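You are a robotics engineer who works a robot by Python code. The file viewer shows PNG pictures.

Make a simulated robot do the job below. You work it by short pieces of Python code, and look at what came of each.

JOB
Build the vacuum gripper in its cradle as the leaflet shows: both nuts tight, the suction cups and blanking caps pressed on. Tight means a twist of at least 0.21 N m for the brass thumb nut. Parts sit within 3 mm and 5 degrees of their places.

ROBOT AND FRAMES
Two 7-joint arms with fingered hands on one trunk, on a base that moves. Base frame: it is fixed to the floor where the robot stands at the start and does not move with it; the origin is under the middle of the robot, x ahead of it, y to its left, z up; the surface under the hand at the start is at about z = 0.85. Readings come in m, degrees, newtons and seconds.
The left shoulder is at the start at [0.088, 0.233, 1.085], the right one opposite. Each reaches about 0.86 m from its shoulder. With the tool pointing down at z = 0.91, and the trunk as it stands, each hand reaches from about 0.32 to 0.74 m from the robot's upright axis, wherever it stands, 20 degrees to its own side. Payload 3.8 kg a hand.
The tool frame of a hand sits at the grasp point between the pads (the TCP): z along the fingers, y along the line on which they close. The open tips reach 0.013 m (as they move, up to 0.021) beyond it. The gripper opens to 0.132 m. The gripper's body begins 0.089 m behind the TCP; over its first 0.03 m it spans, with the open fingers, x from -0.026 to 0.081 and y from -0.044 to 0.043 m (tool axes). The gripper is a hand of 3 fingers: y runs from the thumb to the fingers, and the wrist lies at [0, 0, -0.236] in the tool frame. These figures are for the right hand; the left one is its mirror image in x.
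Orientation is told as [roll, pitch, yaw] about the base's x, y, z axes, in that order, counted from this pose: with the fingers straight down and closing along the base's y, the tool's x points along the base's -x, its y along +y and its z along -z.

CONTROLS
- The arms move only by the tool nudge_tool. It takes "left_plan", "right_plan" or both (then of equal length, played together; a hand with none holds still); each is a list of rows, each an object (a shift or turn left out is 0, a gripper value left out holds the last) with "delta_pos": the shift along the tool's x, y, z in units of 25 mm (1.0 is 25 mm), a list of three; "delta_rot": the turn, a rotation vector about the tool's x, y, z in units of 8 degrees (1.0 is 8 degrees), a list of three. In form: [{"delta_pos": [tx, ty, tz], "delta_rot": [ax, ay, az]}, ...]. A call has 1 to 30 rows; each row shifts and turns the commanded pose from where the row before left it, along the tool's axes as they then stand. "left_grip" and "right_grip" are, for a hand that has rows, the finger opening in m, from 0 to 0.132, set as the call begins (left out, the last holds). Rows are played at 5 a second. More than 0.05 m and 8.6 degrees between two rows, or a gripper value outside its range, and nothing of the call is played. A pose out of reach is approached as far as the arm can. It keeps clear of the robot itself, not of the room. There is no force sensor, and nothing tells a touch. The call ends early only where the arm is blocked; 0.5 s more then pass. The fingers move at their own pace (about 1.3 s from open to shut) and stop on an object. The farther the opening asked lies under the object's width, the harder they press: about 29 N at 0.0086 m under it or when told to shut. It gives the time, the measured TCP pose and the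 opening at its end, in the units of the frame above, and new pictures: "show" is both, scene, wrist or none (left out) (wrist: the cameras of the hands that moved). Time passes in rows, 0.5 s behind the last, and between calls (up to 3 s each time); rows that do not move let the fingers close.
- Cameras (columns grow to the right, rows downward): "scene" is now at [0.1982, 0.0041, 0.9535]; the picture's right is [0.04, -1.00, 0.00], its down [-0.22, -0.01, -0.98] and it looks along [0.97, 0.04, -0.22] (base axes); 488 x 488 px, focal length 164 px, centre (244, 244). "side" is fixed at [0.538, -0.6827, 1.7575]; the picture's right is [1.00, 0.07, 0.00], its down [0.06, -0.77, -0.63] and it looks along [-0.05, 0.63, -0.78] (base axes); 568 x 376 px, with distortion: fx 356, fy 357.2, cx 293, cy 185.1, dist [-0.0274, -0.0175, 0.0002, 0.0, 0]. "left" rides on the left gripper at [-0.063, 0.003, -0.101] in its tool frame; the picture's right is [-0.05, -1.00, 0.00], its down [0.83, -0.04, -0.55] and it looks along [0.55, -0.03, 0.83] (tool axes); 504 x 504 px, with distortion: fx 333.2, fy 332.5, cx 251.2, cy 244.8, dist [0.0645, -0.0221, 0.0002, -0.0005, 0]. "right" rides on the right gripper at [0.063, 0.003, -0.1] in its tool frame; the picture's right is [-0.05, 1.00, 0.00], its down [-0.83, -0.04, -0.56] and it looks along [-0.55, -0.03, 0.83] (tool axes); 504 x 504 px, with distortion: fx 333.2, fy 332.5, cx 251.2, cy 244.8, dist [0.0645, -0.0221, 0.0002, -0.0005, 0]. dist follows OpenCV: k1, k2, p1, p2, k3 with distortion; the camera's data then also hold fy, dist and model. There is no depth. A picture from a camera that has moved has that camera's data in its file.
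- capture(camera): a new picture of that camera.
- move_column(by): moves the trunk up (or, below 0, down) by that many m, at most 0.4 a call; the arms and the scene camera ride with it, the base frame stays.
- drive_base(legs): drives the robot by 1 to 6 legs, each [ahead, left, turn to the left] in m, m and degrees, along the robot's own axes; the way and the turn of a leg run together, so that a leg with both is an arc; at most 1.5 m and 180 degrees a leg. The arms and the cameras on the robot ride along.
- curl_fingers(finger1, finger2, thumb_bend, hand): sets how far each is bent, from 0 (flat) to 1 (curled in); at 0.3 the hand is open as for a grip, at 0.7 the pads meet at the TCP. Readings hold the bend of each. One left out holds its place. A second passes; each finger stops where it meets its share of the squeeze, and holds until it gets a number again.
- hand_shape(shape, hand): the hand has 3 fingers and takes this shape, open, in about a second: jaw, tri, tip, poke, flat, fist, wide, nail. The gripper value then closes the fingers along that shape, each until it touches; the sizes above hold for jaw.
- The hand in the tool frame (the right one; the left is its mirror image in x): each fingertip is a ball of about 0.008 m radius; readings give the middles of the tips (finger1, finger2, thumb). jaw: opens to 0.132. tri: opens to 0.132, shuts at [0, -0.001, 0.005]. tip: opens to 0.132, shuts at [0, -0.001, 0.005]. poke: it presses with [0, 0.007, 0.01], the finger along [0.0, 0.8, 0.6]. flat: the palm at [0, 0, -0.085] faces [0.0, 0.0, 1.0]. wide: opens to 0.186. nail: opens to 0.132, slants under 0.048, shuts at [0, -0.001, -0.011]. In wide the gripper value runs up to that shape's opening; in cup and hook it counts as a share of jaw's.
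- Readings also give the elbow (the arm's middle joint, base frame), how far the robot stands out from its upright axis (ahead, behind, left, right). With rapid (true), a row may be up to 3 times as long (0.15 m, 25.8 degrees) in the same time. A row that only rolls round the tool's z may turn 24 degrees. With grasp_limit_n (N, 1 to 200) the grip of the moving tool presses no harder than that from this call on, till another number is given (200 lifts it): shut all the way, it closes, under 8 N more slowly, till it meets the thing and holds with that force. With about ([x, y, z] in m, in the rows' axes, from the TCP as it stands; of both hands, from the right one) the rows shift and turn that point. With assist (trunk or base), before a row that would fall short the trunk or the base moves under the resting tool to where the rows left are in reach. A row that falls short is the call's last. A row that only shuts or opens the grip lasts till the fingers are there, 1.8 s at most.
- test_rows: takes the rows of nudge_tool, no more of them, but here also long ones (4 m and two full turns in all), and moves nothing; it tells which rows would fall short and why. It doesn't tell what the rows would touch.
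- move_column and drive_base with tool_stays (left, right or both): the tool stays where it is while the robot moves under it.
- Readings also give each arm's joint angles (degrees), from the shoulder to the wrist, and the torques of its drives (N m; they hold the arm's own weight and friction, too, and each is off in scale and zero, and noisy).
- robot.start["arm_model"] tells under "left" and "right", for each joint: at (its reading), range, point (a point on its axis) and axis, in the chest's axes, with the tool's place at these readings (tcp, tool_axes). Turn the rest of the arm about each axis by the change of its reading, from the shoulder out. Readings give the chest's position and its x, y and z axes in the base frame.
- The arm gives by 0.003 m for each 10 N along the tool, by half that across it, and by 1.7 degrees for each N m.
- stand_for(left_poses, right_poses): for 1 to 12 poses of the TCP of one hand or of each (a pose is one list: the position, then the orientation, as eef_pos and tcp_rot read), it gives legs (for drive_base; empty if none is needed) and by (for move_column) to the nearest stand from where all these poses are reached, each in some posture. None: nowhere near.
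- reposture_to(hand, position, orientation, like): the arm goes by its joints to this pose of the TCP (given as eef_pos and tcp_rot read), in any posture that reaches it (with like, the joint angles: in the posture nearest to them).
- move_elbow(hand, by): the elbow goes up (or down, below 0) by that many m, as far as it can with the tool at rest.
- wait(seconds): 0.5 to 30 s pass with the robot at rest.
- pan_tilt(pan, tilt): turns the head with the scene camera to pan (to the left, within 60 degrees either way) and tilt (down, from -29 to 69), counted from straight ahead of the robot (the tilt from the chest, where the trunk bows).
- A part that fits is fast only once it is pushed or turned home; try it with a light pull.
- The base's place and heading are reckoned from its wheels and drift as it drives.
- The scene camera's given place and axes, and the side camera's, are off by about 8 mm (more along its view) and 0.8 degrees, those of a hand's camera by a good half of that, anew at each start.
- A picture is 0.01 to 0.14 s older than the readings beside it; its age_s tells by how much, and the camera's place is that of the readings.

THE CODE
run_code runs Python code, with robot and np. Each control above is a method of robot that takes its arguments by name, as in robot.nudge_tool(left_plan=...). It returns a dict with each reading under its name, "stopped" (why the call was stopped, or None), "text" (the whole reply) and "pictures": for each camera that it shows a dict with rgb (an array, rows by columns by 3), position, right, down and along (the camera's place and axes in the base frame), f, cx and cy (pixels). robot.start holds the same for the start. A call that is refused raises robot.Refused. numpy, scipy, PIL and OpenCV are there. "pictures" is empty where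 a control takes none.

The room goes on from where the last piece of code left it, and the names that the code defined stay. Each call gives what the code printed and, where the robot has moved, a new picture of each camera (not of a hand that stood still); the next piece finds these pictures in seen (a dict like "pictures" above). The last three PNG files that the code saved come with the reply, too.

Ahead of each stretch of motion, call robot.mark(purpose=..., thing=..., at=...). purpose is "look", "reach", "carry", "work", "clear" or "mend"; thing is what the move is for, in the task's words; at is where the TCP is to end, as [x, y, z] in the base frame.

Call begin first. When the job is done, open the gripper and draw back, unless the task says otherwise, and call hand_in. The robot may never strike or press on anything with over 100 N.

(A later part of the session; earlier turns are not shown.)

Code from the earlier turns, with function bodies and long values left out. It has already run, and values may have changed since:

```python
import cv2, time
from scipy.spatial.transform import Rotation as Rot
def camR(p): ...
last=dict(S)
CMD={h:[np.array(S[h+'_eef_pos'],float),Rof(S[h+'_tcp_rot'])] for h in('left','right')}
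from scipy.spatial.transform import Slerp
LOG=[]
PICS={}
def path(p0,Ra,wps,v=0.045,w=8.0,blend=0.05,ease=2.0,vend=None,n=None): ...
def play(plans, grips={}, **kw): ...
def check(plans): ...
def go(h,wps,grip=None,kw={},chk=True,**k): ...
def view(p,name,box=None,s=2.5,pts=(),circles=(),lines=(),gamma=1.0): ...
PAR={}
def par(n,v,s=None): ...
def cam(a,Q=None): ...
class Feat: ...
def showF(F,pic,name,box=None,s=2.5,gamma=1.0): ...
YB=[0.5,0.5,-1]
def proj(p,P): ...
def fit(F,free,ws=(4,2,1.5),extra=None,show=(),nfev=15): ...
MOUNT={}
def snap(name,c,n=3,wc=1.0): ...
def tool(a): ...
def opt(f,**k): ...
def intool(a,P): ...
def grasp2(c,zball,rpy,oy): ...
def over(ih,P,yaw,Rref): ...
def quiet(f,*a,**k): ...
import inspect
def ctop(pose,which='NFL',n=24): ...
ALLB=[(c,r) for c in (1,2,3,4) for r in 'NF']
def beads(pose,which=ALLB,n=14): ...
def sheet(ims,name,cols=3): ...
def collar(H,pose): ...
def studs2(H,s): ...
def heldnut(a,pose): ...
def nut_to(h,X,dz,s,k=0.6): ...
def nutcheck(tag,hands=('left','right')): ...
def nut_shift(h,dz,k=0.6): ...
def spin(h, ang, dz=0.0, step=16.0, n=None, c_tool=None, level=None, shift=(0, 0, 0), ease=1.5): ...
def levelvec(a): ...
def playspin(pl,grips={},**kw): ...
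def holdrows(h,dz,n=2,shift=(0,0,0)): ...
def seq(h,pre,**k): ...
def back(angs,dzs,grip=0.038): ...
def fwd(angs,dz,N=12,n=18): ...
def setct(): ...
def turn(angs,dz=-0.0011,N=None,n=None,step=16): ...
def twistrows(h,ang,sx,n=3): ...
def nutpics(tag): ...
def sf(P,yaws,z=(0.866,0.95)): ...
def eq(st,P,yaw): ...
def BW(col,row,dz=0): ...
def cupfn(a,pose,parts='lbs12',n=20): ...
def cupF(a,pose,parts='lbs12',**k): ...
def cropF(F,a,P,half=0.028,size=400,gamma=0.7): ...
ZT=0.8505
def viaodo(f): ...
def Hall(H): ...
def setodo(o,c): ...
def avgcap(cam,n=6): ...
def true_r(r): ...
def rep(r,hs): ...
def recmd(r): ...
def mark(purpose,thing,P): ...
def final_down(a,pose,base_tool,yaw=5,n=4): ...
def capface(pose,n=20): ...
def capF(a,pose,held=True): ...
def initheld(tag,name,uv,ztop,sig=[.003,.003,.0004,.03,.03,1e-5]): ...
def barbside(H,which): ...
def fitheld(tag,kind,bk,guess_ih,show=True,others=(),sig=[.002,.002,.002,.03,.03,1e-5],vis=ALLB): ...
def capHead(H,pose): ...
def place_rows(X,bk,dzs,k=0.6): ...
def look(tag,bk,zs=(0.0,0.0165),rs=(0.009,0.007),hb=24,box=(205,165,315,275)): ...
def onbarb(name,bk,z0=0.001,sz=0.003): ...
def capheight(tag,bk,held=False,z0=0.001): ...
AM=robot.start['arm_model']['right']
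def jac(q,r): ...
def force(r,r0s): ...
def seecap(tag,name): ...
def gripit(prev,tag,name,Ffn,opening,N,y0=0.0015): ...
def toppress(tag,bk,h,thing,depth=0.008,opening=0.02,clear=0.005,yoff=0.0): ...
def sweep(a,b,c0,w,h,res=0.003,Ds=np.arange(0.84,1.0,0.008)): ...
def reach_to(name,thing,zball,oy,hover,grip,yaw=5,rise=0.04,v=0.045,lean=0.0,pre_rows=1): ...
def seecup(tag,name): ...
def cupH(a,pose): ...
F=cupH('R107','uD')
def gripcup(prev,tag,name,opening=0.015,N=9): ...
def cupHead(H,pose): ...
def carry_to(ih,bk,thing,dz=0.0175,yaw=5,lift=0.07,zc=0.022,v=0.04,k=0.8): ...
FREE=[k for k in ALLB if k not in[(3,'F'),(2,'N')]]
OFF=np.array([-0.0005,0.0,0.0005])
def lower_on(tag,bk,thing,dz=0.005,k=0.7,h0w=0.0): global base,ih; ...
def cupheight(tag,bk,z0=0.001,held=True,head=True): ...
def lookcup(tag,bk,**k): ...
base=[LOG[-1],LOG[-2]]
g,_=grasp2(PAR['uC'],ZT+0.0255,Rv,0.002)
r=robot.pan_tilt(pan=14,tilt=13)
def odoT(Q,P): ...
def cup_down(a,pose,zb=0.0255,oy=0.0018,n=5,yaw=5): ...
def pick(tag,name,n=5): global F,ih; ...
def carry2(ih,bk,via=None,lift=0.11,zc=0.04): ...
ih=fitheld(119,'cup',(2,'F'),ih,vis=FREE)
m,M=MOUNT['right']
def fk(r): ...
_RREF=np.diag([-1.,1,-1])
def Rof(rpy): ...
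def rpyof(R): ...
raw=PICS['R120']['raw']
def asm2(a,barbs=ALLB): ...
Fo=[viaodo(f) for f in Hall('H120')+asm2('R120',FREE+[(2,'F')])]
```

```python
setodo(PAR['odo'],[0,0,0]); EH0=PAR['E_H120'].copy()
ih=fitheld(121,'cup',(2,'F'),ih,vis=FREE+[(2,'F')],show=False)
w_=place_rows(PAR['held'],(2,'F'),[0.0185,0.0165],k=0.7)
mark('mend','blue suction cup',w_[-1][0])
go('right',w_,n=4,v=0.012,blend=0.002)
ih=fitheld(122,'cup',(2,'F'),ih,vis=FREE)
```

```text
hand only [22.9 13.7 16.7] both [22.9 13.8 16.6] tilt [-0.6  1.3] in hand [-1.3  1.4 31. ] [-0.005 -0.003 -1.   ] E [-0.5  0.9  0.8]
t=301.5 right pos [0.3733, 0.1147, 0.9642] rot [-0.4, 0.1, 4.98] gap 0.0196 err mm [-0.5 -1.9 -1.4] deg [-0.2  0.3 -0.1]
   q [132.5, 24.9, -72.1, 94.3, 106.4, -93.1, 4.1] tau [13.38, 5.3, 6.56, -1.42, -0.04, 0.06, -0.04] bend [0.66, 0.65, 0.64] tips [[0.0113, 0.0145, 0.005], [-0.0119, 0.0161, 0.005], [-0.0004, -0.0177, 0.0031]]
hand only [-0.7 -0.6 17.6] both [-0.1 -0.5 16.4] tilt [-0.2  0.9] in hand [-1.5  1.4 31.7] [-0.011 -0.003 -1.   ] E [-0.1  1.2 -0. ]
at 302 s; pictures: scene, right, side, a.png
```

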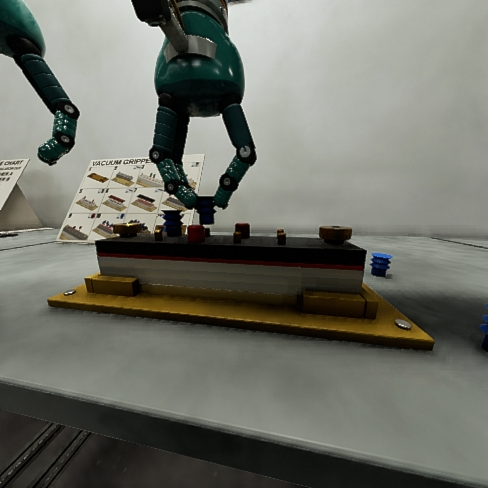

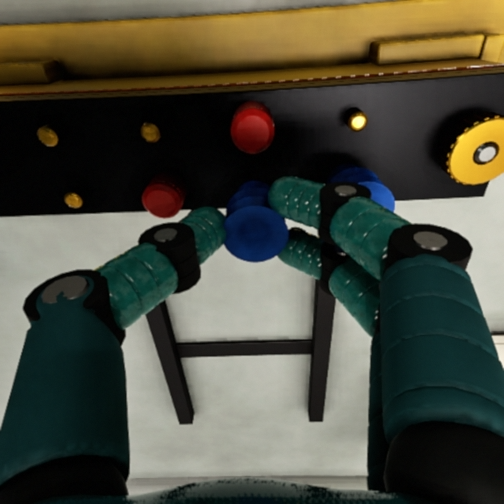

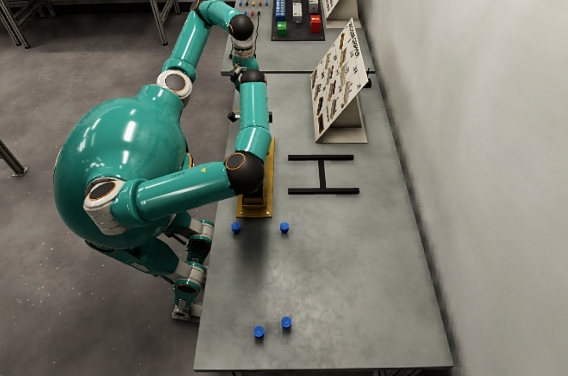

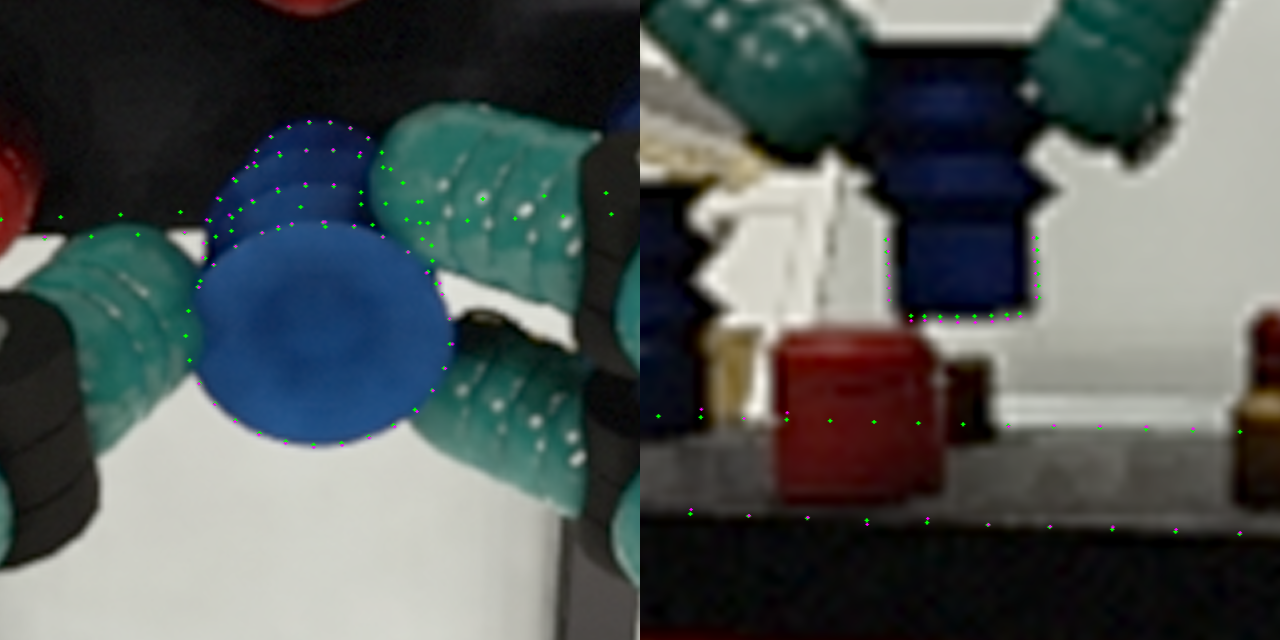

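```python
def seat(tag,bk):
    global base
    lower_on(tag,bk,'blue suction cup'); d=(PAR['held'][:3]-BW(*bk))*1000; tl=np.degrees(np.hypot(*PAR['held'][3:5]))
    if d[2]>7.5 or np.hypot(d[0],d[1])>1.6 or tl>6: print('NOT ON'); return False
    return presspull(tag+1,bk,d)
def presspull(tag,bk,d):
    global base
    p,R=CMD['right']; base=[LOG[-1],LOG[-2]]; Rv=Rof([0.3,-0.2,5]); R2=Slerp([0,1],Rot.from_matrix([R,Rv]))(0.5).as_matrix()
    mark('work','blue suction cup',p-[0,0,0.006])
    play({'right':path(p,R,[(p+[0,0,-d[2]/1000-0.0072],R2)],n=4)},{'right':0.012},grasp_limit_n=14)
    Fz=force(LOG[-1],base); print('press',Fz); lookcup(tag,bk); z1=(PAR['ob'][2]-BW(*bk)[2])*1000
    if z1>1.8 or Fz[2]>-10: print('NOT HOME'); return False
    p,R=CMD['right']; play({'right':path(p,R,[(p+[0,0,0.0036-Fz[2]*0.00045],R)],n=3)})
    Fp=force(LOG[-1],base); print('pull',Fp); lookcup(tag+1,bk); z2=(PAR['ob'][2]-BW(*bk)[2])*1000
    return Fp[2]>2 and z2<z1+0.6
ok=seat(123,(2,'F')); print(ok)
```

```text
t=303.0 right pos [0.3716, 0.1159, 0.9531] rot [-0.2, -0.6, 5.08] gap 0.0172 err mm [-2.  -1.1 -1.1] deg [-0.1  0.3  0. ]
   q [131.7, 24.6, -72.8, 95.4, 104.8, -92.1, 5.1] tau [13.92, 5.3, 6.56, -1.22, -0.12, 0.09, -0.03] bend [0.68, 0.66, 0.65] tips [[0.0116, 0.0128, 0.0046], [-0.0114, 0.014, 0.0043], [0.0001, -0.0143, 0.0028]]
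force [0.2 0.2 0.4]
hand only [-0.8  0.1  6.7] both [-0.5 -0.   6.2] tilt [-3.1 -0.4] in hand [-1.4  0.2 31.1] [-0.007  0.052 -0.999] E [ 0.3  1.  -0.3]
t=304.3 right pos [0.3715, 0.1157, 0.9468] rot [0.4, -0.6, 4.88] gap 0.0149 err mm [-2.1 -1.3  6. ] deg [ 0.3 -0.  -0.2]
   q [130.7, 24.8, -72.9, 96.1, 104.0, -91.2, 5.4] tau [8.59, 2.8, 1.92, 0.0, -0.07, 0.47, 0.01] bend [0.68, 0.67, 0.65] tips [[0.0125, 0.0122, 0.0042], [-0.0117, 0.014, 0.0053], [-0.0001, -0.0138, 0.0018]]
press [ -0.2   1.6 -15.5]
124 hand [-0.44  0.27  1.71] both [-0.    0.3   0.96] [-1.  -0.3]
t=305.4 right pos [0.3729, 0.1159, 0.9492] rot [-0.1, -0.3, 4.98] gap 0.0125 err mm [-0.7 -1.1 -2.2] deg [-0.2  0.2 -0.1]
   q [131.0, 24.6, -72.7, 95.6, 104.5, -91.9, 5.2] tau [15.45, 4.67, 8.15, -1.9, -0.11, 0.31, -0.04] bend [0.68, 0.67, 0.66] tips [[0.0125, 0.0122, 0.0042], [-0.0117, 0.014, 0.0053], [-0.0007, -0.0152, 0.0045]]
pull [-0.2  1.3  4.1]
125 hand [-0.56 -0.02  2.31] both [-0.67 -0.01  2.47] [-0.2 -0.6]
False
at 305 s; pictures: scene, right, side, a.png
```

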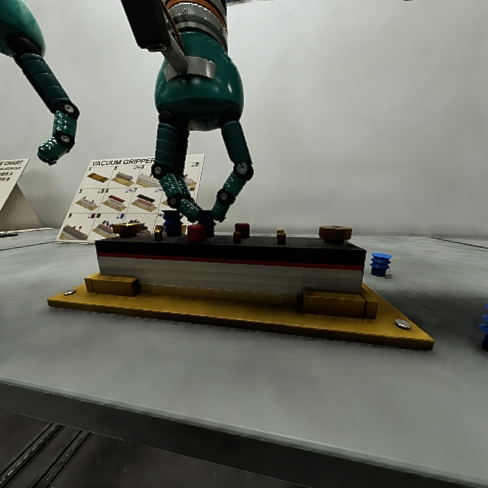

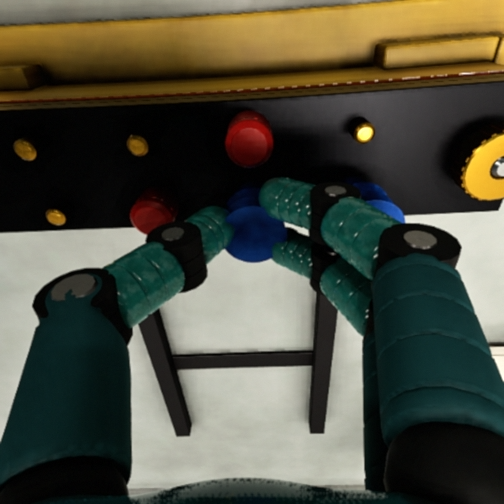

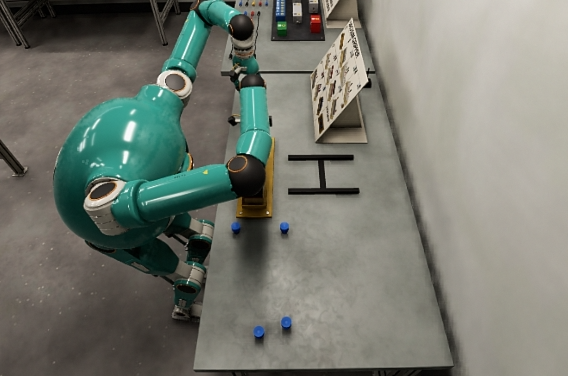

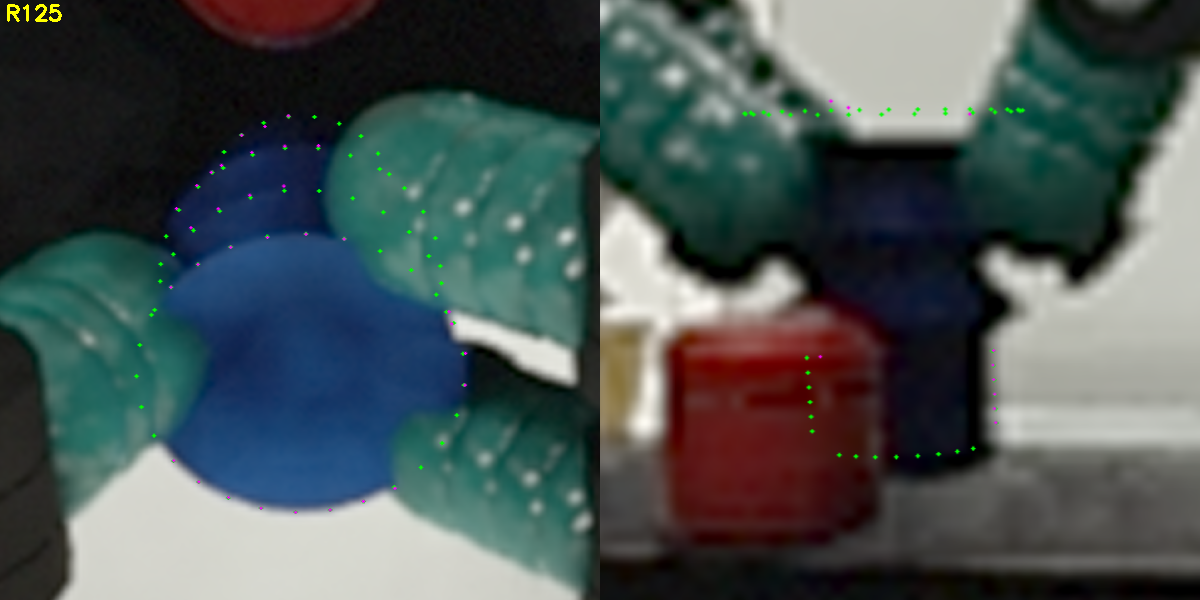

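```python
def cupheight(tag,bk,z0=0.0,**k):
    a='R%s'%tag; H='H%s'%tag; par('ob',np.r_[BW(*bk,z0)+[-0.0002,0,0],0,0,0],[.00008,.0003,.003,.01,.003,1e-5])
    F=cupH(a,'ob'); quiet(fit,F,['ob'],ws=(4,2,1.5)); h0=(PAR['ob'][:3]-BW(*bk))*1000
    Fh=cupHead(H,'ob')+[opt(Feat(H,cupfn(H,'ob','t')),teal=0.1)]
    quiet(fit,F+Fh,['ob'],ws=(2,1.2))
    print(tag,'hand',np.round(h0,2),'both',np.round((PAR['ob'][:3]-BW(*bk))*1000,2),np.round(np.degrees(PAR['ob'][3:5]),1))
    u=np.round(proj(cam(H),BW(*bk,0.016))).astype(int)
    return [cropF(F,a,BW(*bk,0.02),0.026,600,0.55),cv2.resize(showF(Fh,H,None,(u[0]-24,u[1]-24,u[0]+24,u[1]+24),12,gamma=0.5),(600,600))]
sheet(cupheight(124,(2,'F'))+cupheight(125,(2,'F')),'c.png',2)
def reach_cup(name,rise=0.035,out=0.10):
    R=Rof([0.1,0,5]); g,R=grasp2(PAR[name],ZT+0.0255,R,0.002); g=g+OFF; p0,Ra=CMD['right']; dirn=(g-p0)*[1,1,0]; L=np.linalg.norm(dirn); dirn/=L
    mark('reach','blue suction cup',g); q=p0-[0,0,0.002]
    d_out=min(L-0.03,max(out,(p0[1]+0.075)/max(-dirn[1],0.3)))
    rows=[(q,Ra)]*2+path(q,Ra,[(p0+[0,0,rise],None),(p0+[0,0,rise]+dirn*d_out,R),(g+[0,0,0.06]-dirn*0.008,R),(g+[0,0,0.021],R)],v=0.045,vend=0.008,blend=[0.015,0.04,0.03])
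    if not check({'right':rows}): raise RuntimeError
    return play({'right':rows},{'right':0.029})
OFF=np.array([0.0005,0.0012,0.0008])
reach_cup('uB'); seecup(126,'uB'); snap('H126','scene'); par('E_H126',EH0,np.repeat([0.0007,0.0015],3)); quiet(fit,Hall('H126'),['E_H126'],ws=(3,1.5))
view(cam('H126'),'b.png',box=(145,195,265,255),s=10,gamma=0.6,circles=[(BW(*k,z),r) for k in((1,'F'),(2,'F')) for z,r in((0,0.0089),(0.0317,0.0129))])
```

```text
124 hand [-0.24  0.32  1.31] both [-0.15  0.35  0.8 ] [-0.9  0.1]
125 hand [-0.26  0.    1.52] both [-0.15  0.11  0.68] [-0.1  0.1]
t=308.5 right pos [0.4734, -0.1223, 0.9026] rot [0.1, 0.2, 4.98] gap 0.0276 err mm [-1.1 -1.4  0.1] deg [-0.   0.2 -0. ]
   q [113.2, 61.7, -71.0, 109.5, 98.7, -92.0, -21.4] tau [13.35, 4.64, 6.81, -0.41, -0.14, 0.13, 0.02] bend [0.61, 0.61, 0.61] tips [[0.0128, 0.0219, 0.0052], [-0.0116, 0.0218, 0.0058], [-0.0002, -0.0241, 0.0036]]
uB [ 473.5  -119.23  850.85    0.     -0.      0.  ] sd [0.22 0.07 0.38 0.   0.   0.  ]
{'R126': (22, 0.09)}
base in tool [-0.2808  2.7874 51.9308]
at 309 s; pictures: scene, right, side, c.png, a.png, b.png
```

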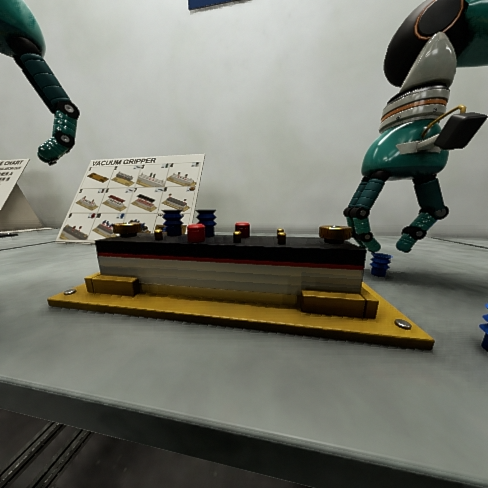

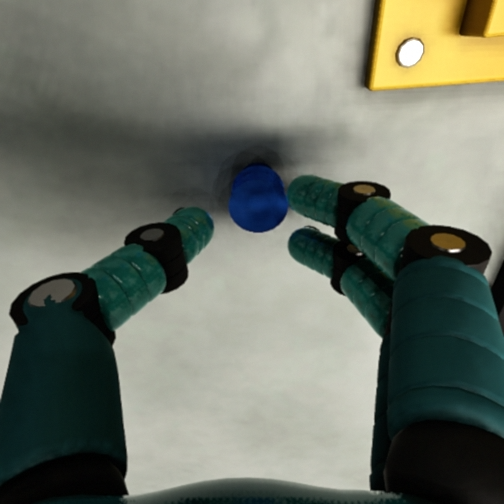

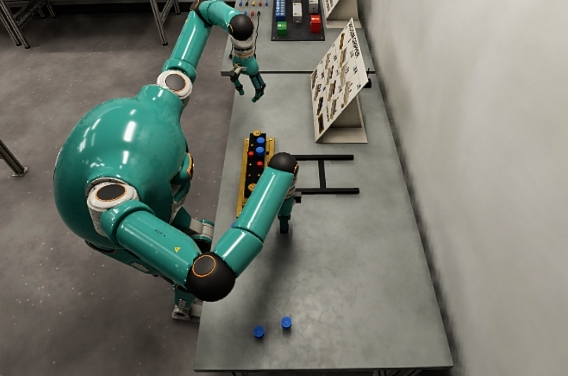

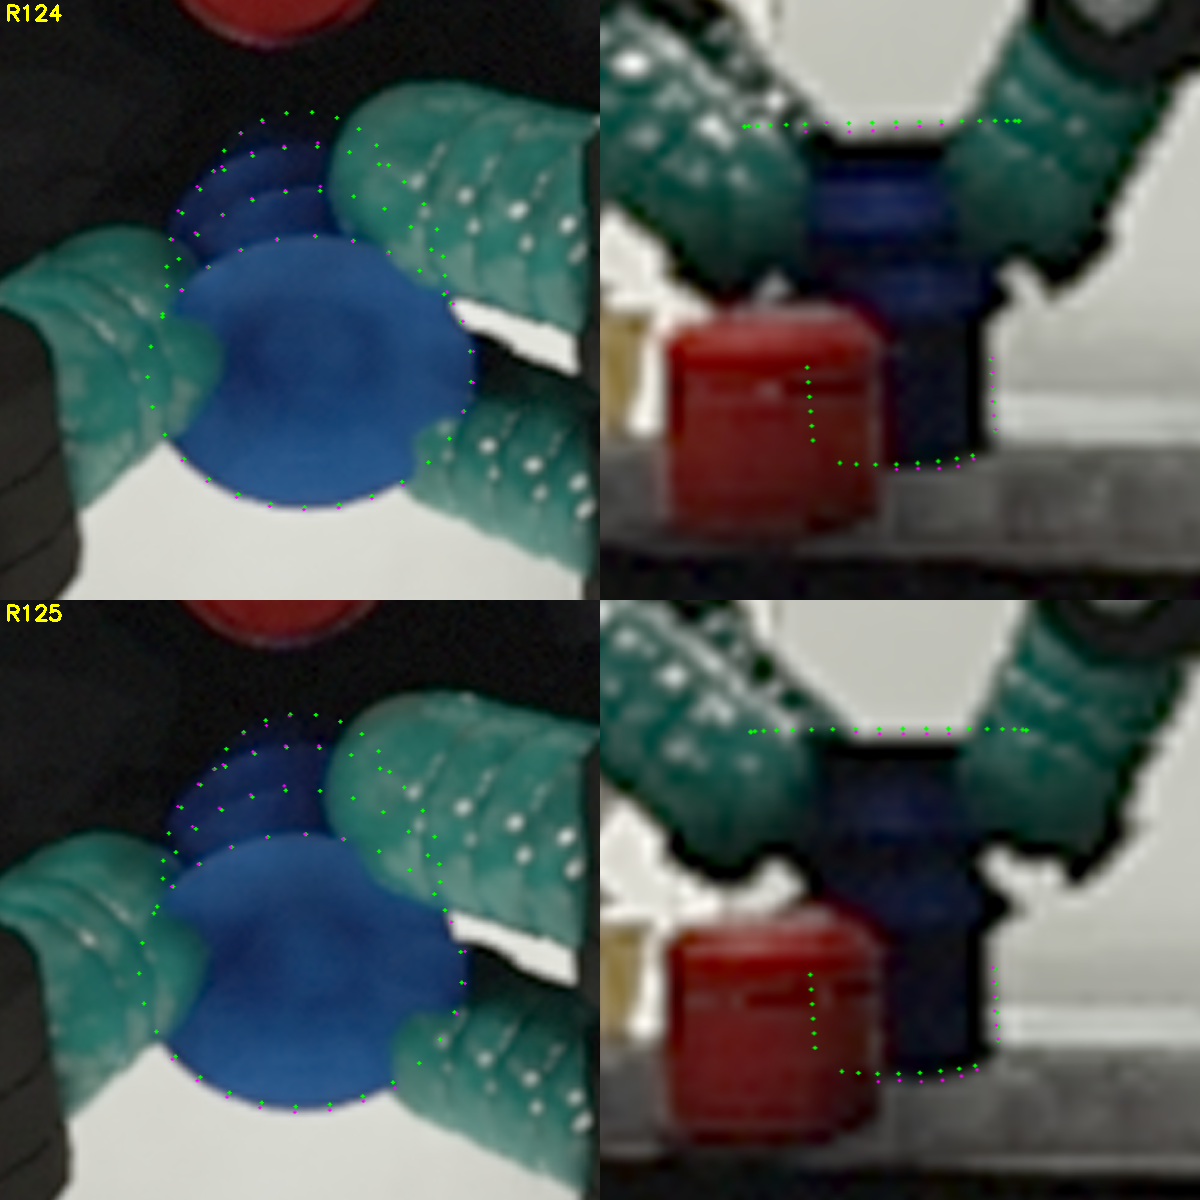

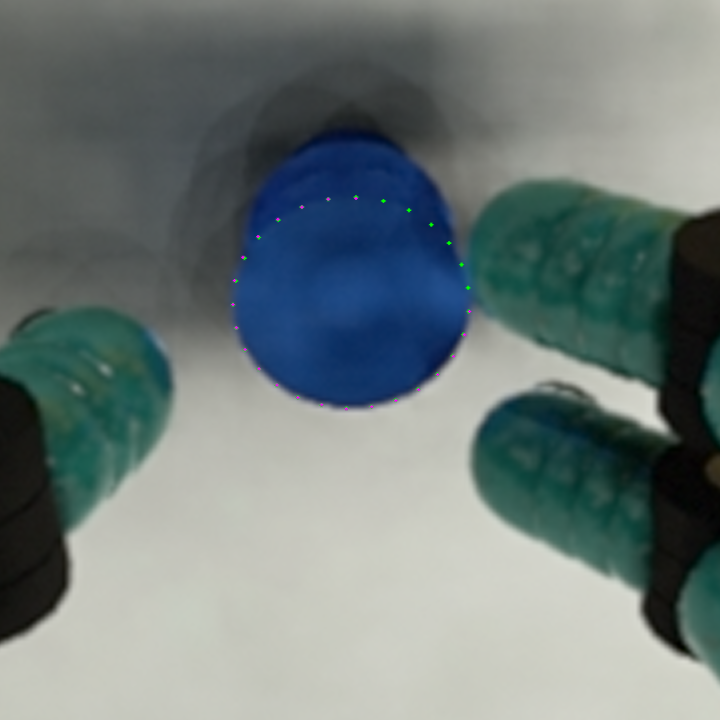

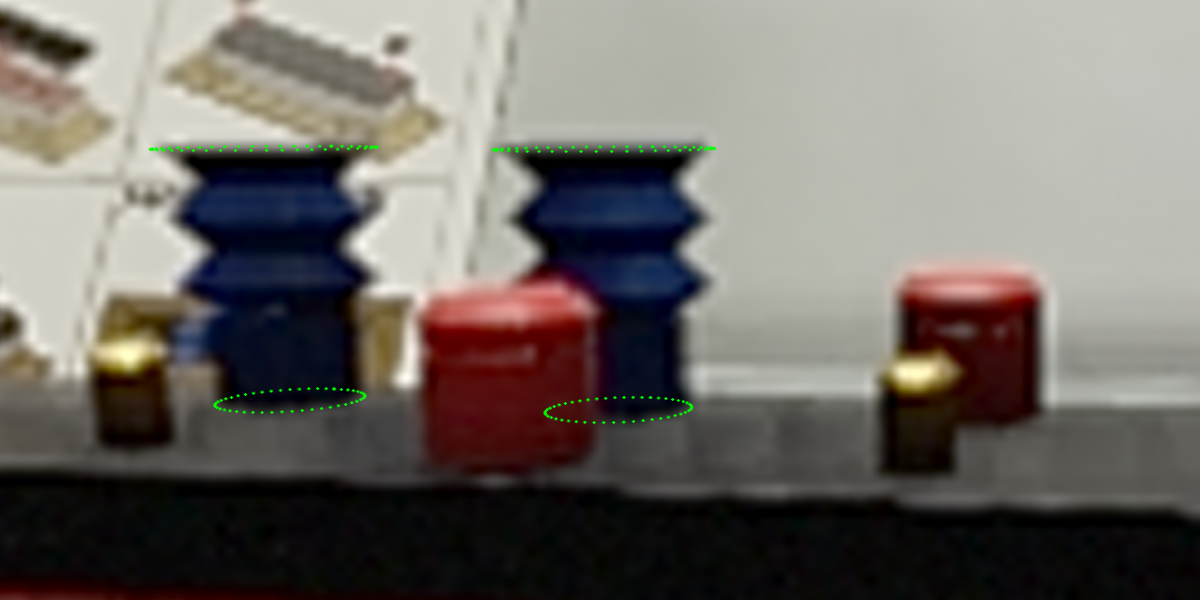

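```python
import inspect
print(CMD['right'][0], PAR['uB'], BW(1,'N'),BW(2,'N'),BW(1,'F'),BW(2,'F'),BW(3,'N'),BW(3,'F'),BW(4,'N'),BW(4,'F'))
mark('reach','blue suction cup',CMD['right'][0]-[0,0,0.021])
pick(126,'uB')
```

```text
[ 0.4745 -0.1209  0.9025] [ 0.4735 -0.1192  0.8509  0.     -0.      0.    ] [0.341  0.1586 0.9176] [0.3448 0.1144 0.9175] [0.3712 0.1612 0.9175] [0.375  0.117  0.9175] [0.3486 0.0702 0.9175] [0.3788 0.0728 0.9174] [0.3523 0.026  0.9175] [0.3825 0.0286 0.9174]
move [  0.0575   1.0883 -21.7263]
t=309.9 right pos [0.4734, -0.1215, 0.8814] rot [0.1, 0.2, 4.98] gap 0.0276 err mm [-1.2 -1.7  0.6] deg [ 0.1  0.4 -0. ]
   q [111.1, 61.0, -71.9, 109.8, 96.3, -90.3, -21.1] tau [13.13, 3.93, 6.46, -0.66, -0.12, 0.09, -0.04] bend [0.61, 0.61, 0.61] tips [[0.0128, 0.0219, 0.0052], [-0.0116, 0.0218, 0.0058], [-0.0002, -0.0241, 0.0036]]
cup base in tool [ 1.1407  1.3598 29.8766]
t=311.0 right pos [0.4736, -0.1215, 0.8815] rot [0.1, 0.2, 4.98] gap 0.0185 err mm [-1.  -1.7  0.7] deg [ 0.1  0.4 -0. ]
   q [111.1, 61.0, -71.9, 109.8, 96.3, -90.2, -21.1] tau [13.55, 4.52, 6.74, -0.64, -0.06, 0.07, -0.05] bend [0.65, 0.65, 0.64] tips [[0.0121, 0.0172, 0.005], [-0.0124, 0.0158, 0.005], [-0.0004, -0.0176, 0.004]]
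held [ 473.76 -119.34  851.85   -0.65   -0.38    0.  ] sd [0.22 0.2  0.28 0.39 0.29 0.  ]
{'R128': (53, 0.19)}
in hand [ 0.8969  1.2232 28.8719] [ 0.0071  0.0129 -0.9999]
at 311 s; pictures: scene, right, side, b.png
```

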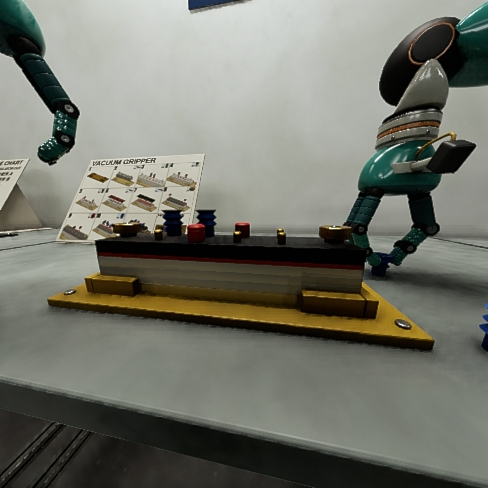

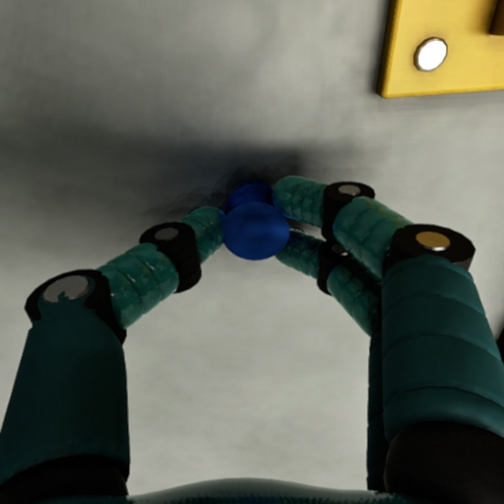

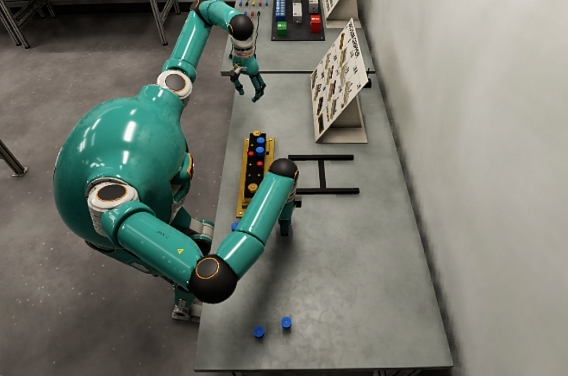

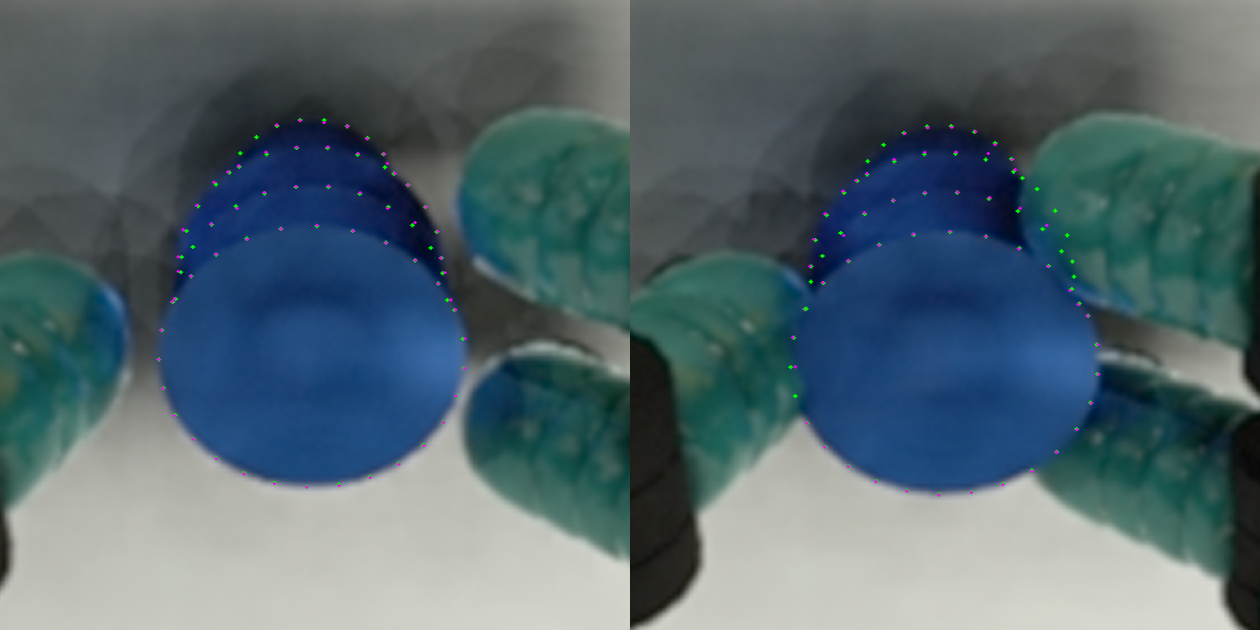

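```python
carry2(ih,(1,'N'),lift=0.125,zc=0.04)
FREE.remove((1,'N'))
ih=fitheld(129,'cup',(1,'N'),ih,vis=FREE)
```

```text
t=314.4 right pos [0.3423, 0.157, 0.9646] rot [0.6, 0.4, 4.88] gap 0.0188 err mm [-0.5 -1.4 -0.1] deg [ 0.   0.1 -0.1]
   q [135.0, 18.0, -71.5, 90.6, 106.8, -91.8, 8.1] tau [12.84, 5.48, 6.51, -1.41, -0.1, 0.11, 0.03] bend [0.65, 0.66, 0.64] tips [[0.0115, 0.0155, 0.0055], [-0.0124, 0.0158, 0.005], [0.0001, -0.017, 0.0034]]
hand only [ 0.2  0.1 18.6] both [ 0.7 -0.1 17.8] tilt [-0.4 -0.2] in hand [ 0.5  1.  28.6] [ 0.011  0.017 -1.   ] E [-0.1  0.   0.4]
at 314 s; pictures: scene, right, side, a.png
```

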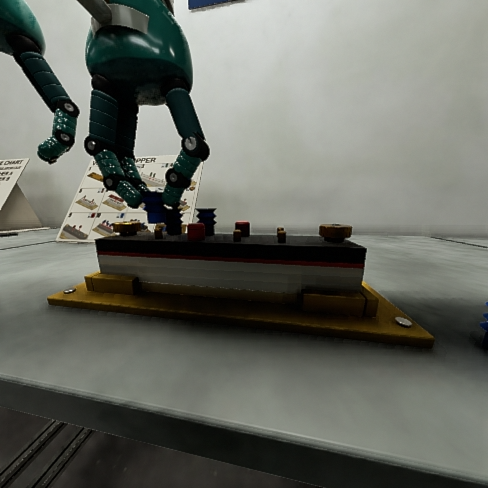

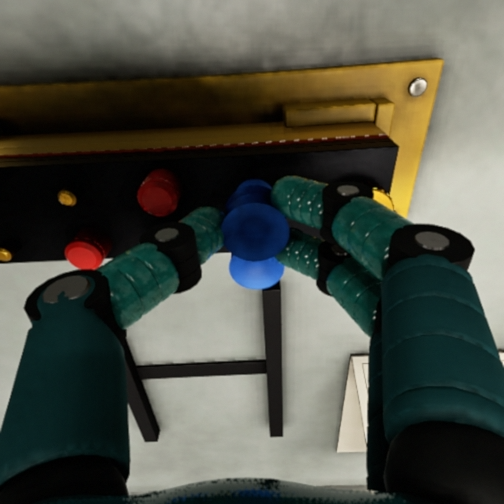

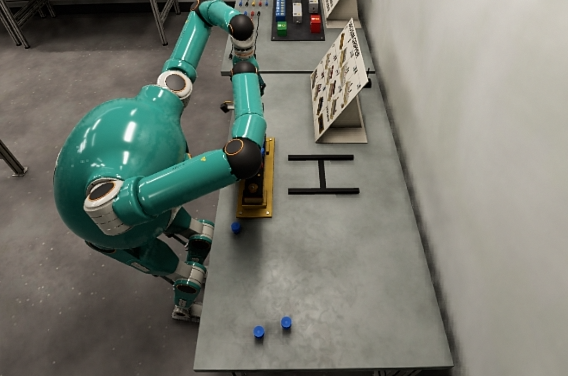

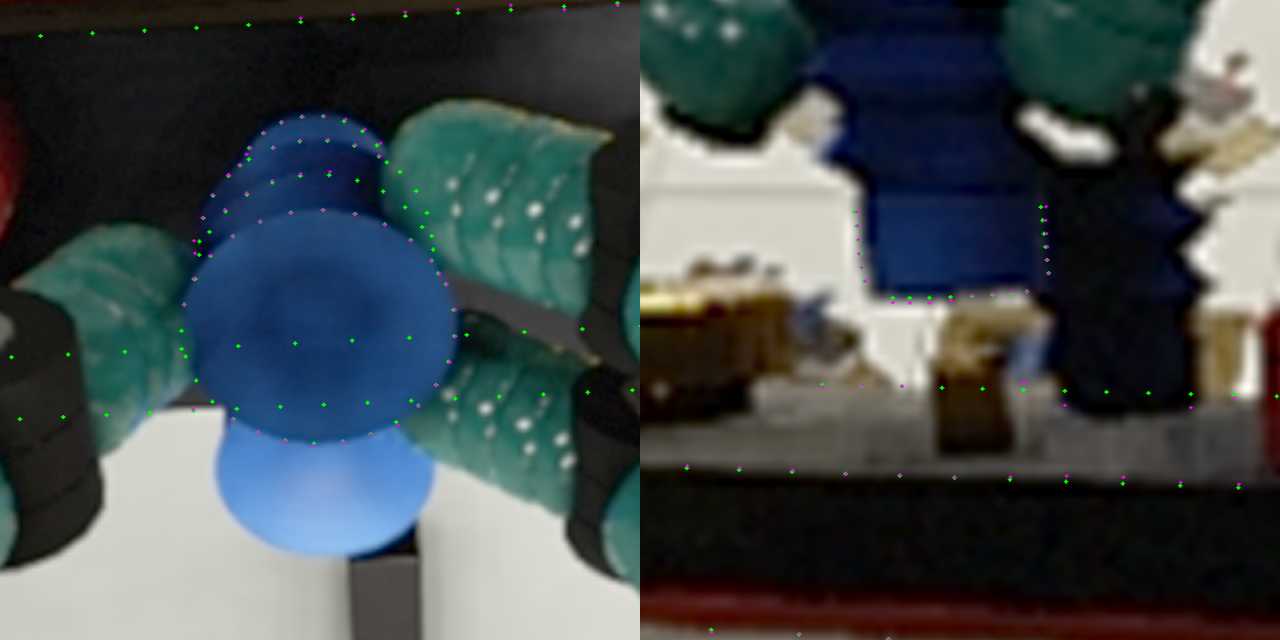

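```python
ok=seat(130,(1,'N')); print(ok)
```

```text
t=315.9 right pos [0.3413, 0.1563, 0.9523] rot [0.7, 0.4, 4.88] gap 0.0159 err mm [-0.9 -2.   0.4] deg [-0.2 -0.1 -0.1]
   q [134.0, 17.9, -72.7, 91.7, 105.9, -90.4, 8.6] tau [12.79, 6.33, 6.03, -0.93, 0.0, -0.24, 0.01] bend [0.67, 0.67, 0.66] tips [[0.0121, 0.0135, 0.0038], [-0.0126, 0.0142, 0.0056], [0.0003, -0.0143, 0.0033]]
force [ 0.  -1.7 -0. ]
hand only [-0.5 -0.9  7. ] both [ 0.  -1.   5.9] tilt [-4.   0.6] in hand [ 0.5  0.5 28.3] [-0.008  0.08  -0.997] E [-0.1  0.   0.7]
t=317.2 right pos [0.3404, 0.1567, 0.943] rot [0.7, 0.4, 4.88] gap 0.0133 err mm [-1.8 -1.6  4.2] deg [ 0.1  0.3 -0.1]
   q [133.1, 17.7, -73.3, 92.2, 105.0, -89.7, 9.0] tau [11.06, 3.58, 4.33, -0.9, -0.2, 0.37, -0.01] bend [0.67, 0.67, 0.66] tips [[0.0113, 0.0129, 0.0052], [-0.0122, 0.013, 0.0049], [0.0002, -0.0162, 0.0034]]
press [-0.   2.2 -7.4]
131 hand [-0.3  -0.34  1.48] both [-0.16 -0.47  0.83] [-0.3 -0.1]
NOT HOME
False
at 317 s; pictures: scene, right, side, a.png
```

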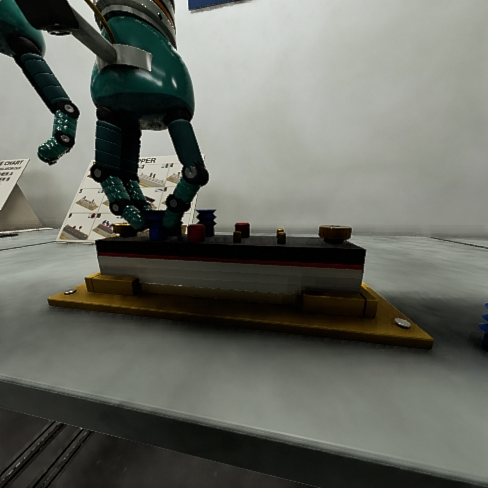

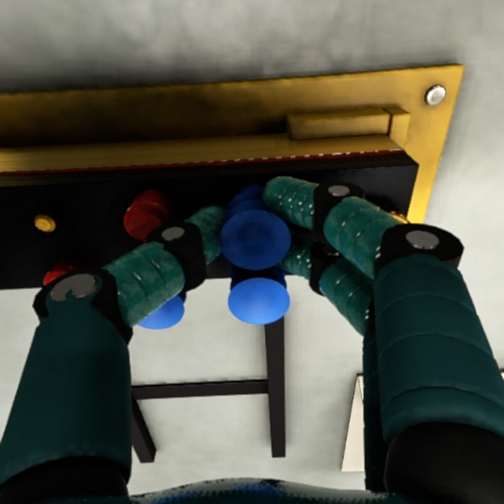

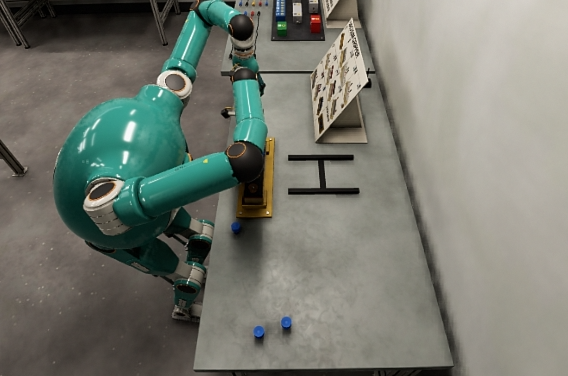

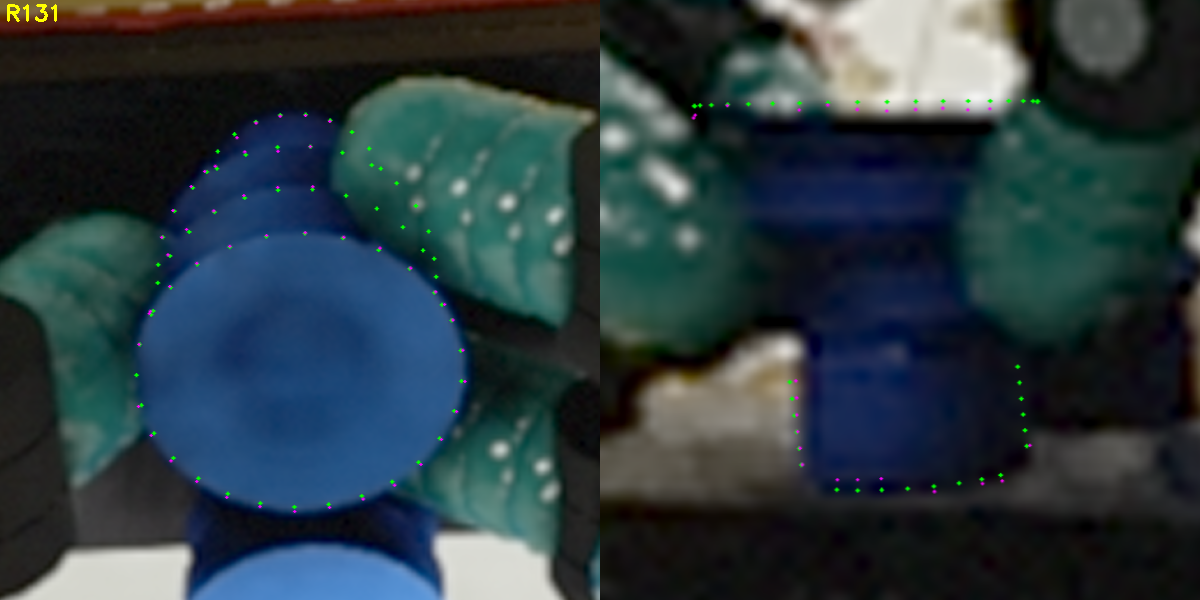

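```python
p,R=CMD['right']
mark('work','blue suction cup',p-[0,0,0.0015])
play({'right':path(p,R,[(p+[0,0,-0.0018],R)],n=2)})
Fz=force(LOG[-1],base); print('press',Fz); lookcup(132,(1,'N'))
```

```text
t=318.1 right pos [0.3402, 0.1566, 0.9401] rot [0.7, 0.4, 4.88] gap 0.0141 err mm [-2.  -1.7  3.1] deg [ 0.1  0.3 -0.1]
   q [132.9, 17.7, -73.5, 92.5, 104.7, -89.4, 9.1] tau [11.07, 4.05, 4.87, -0.76, -0.16, 0.18, -0.03] bend [0.67, 0.67, 0.66] tips [[0.0124, 0.0125, 0.0044], [-0.0122, 0.013, 0.0049], [0.0002, -0.0162, 0.0034]]
press [-0.1  1.3 -5.8]
132 hand [-0.31 -0.36  1.46] both [-0.28 -0.49  1.46] [-0.3 -0.4]
at 318 s; pictures: scene, side, a.png
```

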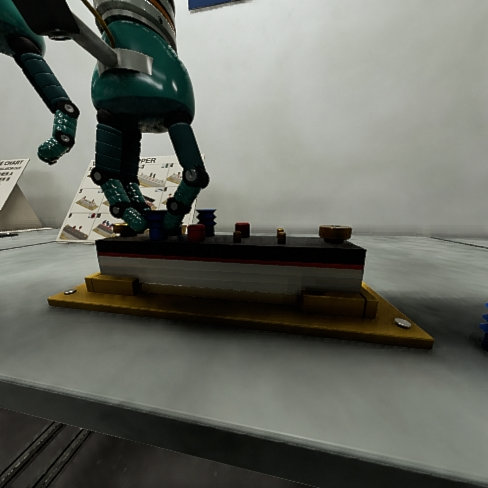

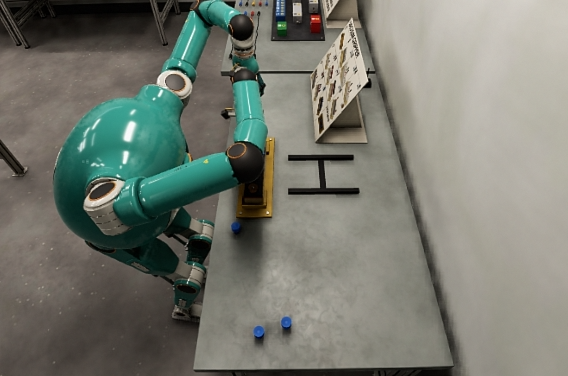

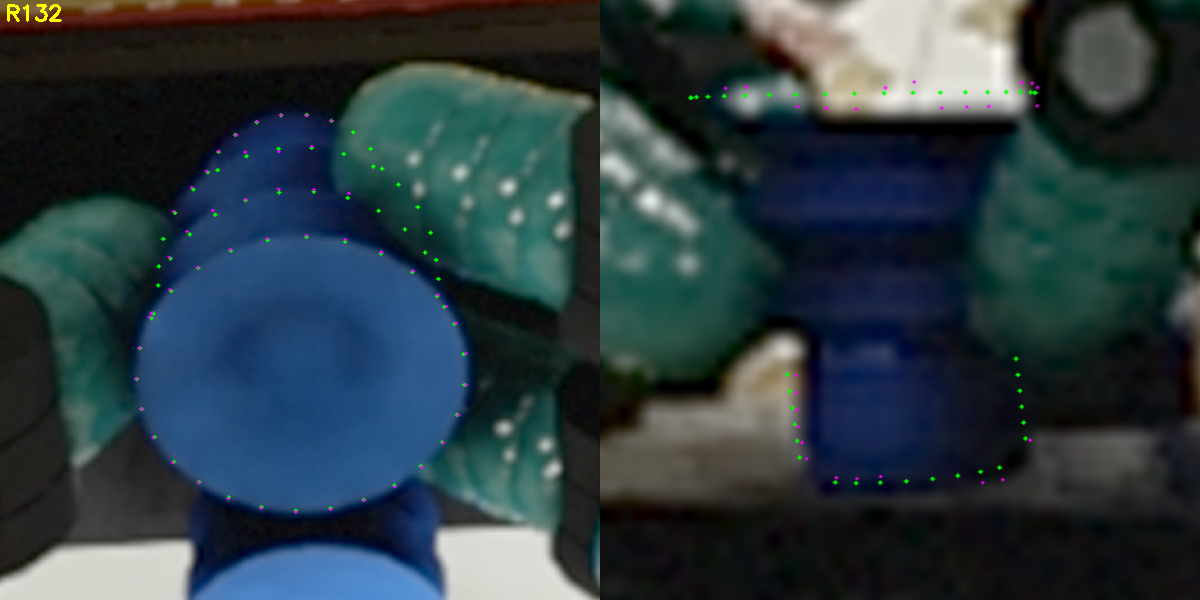

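```python
p,R=CMD['right']
play({'right':path(p,R,[(p+[0,0,0.0062],R)],n=3)})
Fp=force(LOG[-1],base); print('pull',Fp); lookcup(133,(1,'N'))
```

```text
t=319.2 right pos [0.3408, 0.1557, 0.9418] rot [0.5, 0.4, 4.88] gap 0.0131 err mm [-1.4 -2.6 -1.4] deg [-0.1  0.3 -0.1]
   q [133.1, 17.6, -73.3, 92.3, 105.0, -89.8, 9.0] tau [15.23, 6.45, 8.59, -1.76, -0.13, 0.3, -0.02] bend [0.67, 0.67, 0.66] tips [[0.0122, 0.0125, 0.0053], [-0.0117, 0.0138, 0.0047], [0.0002, -0.0162, 0.0034]]
pull [-0.1  1.6  6.4]
133 hand [-0.29 -0.31  1.52] both [-0.23 -0.4   1.31] [-0.2 -0.3]
at 319 s; pictures: scene, side, a.png
```

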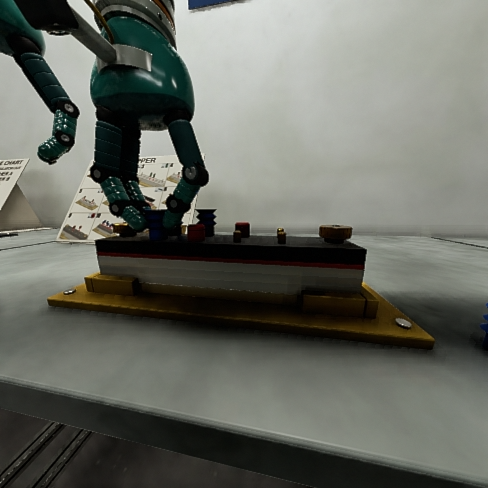

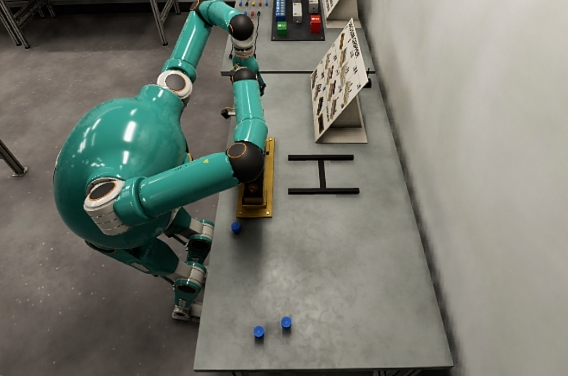

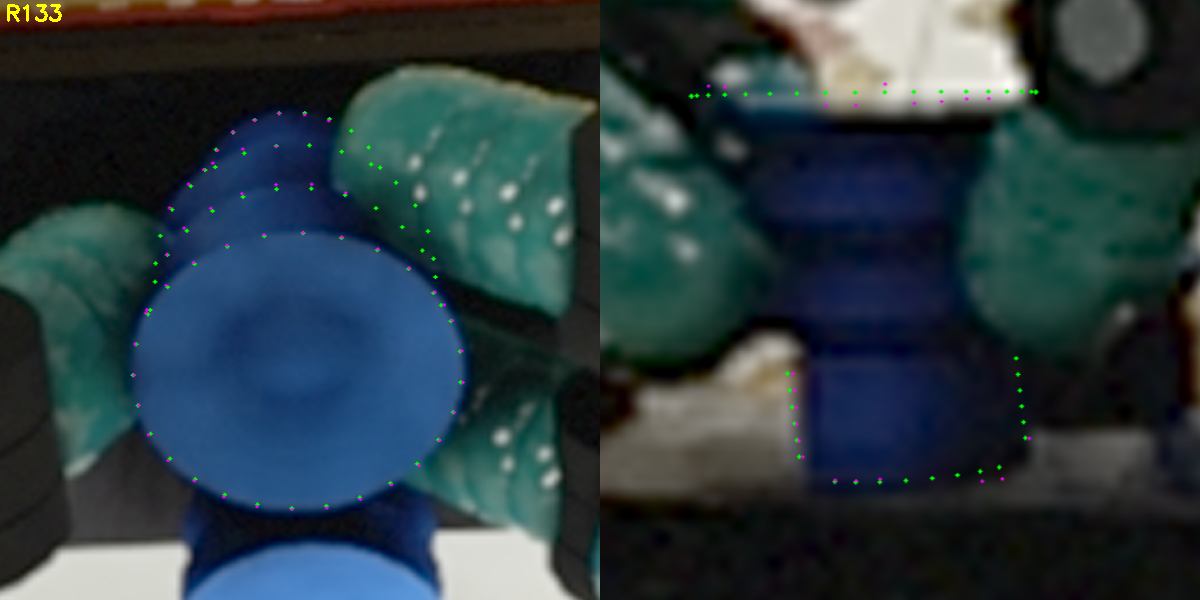

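```python
H='H133'; ims=[]
for bk in [(1,'N'),(2,'F')]:
    par('ob',np.r_[BW(*bk)+[-0.0002,0,0],0,0,0],[1e-5]*6)
    Fh=cupHead(H,'ob')+[opt(Feat(H,cupfn(H,'ob','t')),teal=0.1)]
    quiet(fit,Fh,['ob'],ws=(1.5,))
    u=np.round(proj(cam(H),BW(*bk,0.016))).astype(int)
    ims.append(cv2.resize(showF(Fh,H,None,(u[0]-24,u[1]-24,u[0]+24,u[1]+24),12,gamma=0.5),(600,600)))
sheet(ims,'a.png',2)
for n in ['uA','uF','uE']: print(n,PAR[n])
```

```text
uA [ 0.3307 -0.1321  0.8506 -0.      0.     -0.    ]
uF [ 0.5038 -0.3952  0.8498  0.     -0.     -0.    ]
uE [ 0.4389 -0.4238  0.8505 -0.     -0.     -0.    ]
at 319 s; pictures: a.png
```

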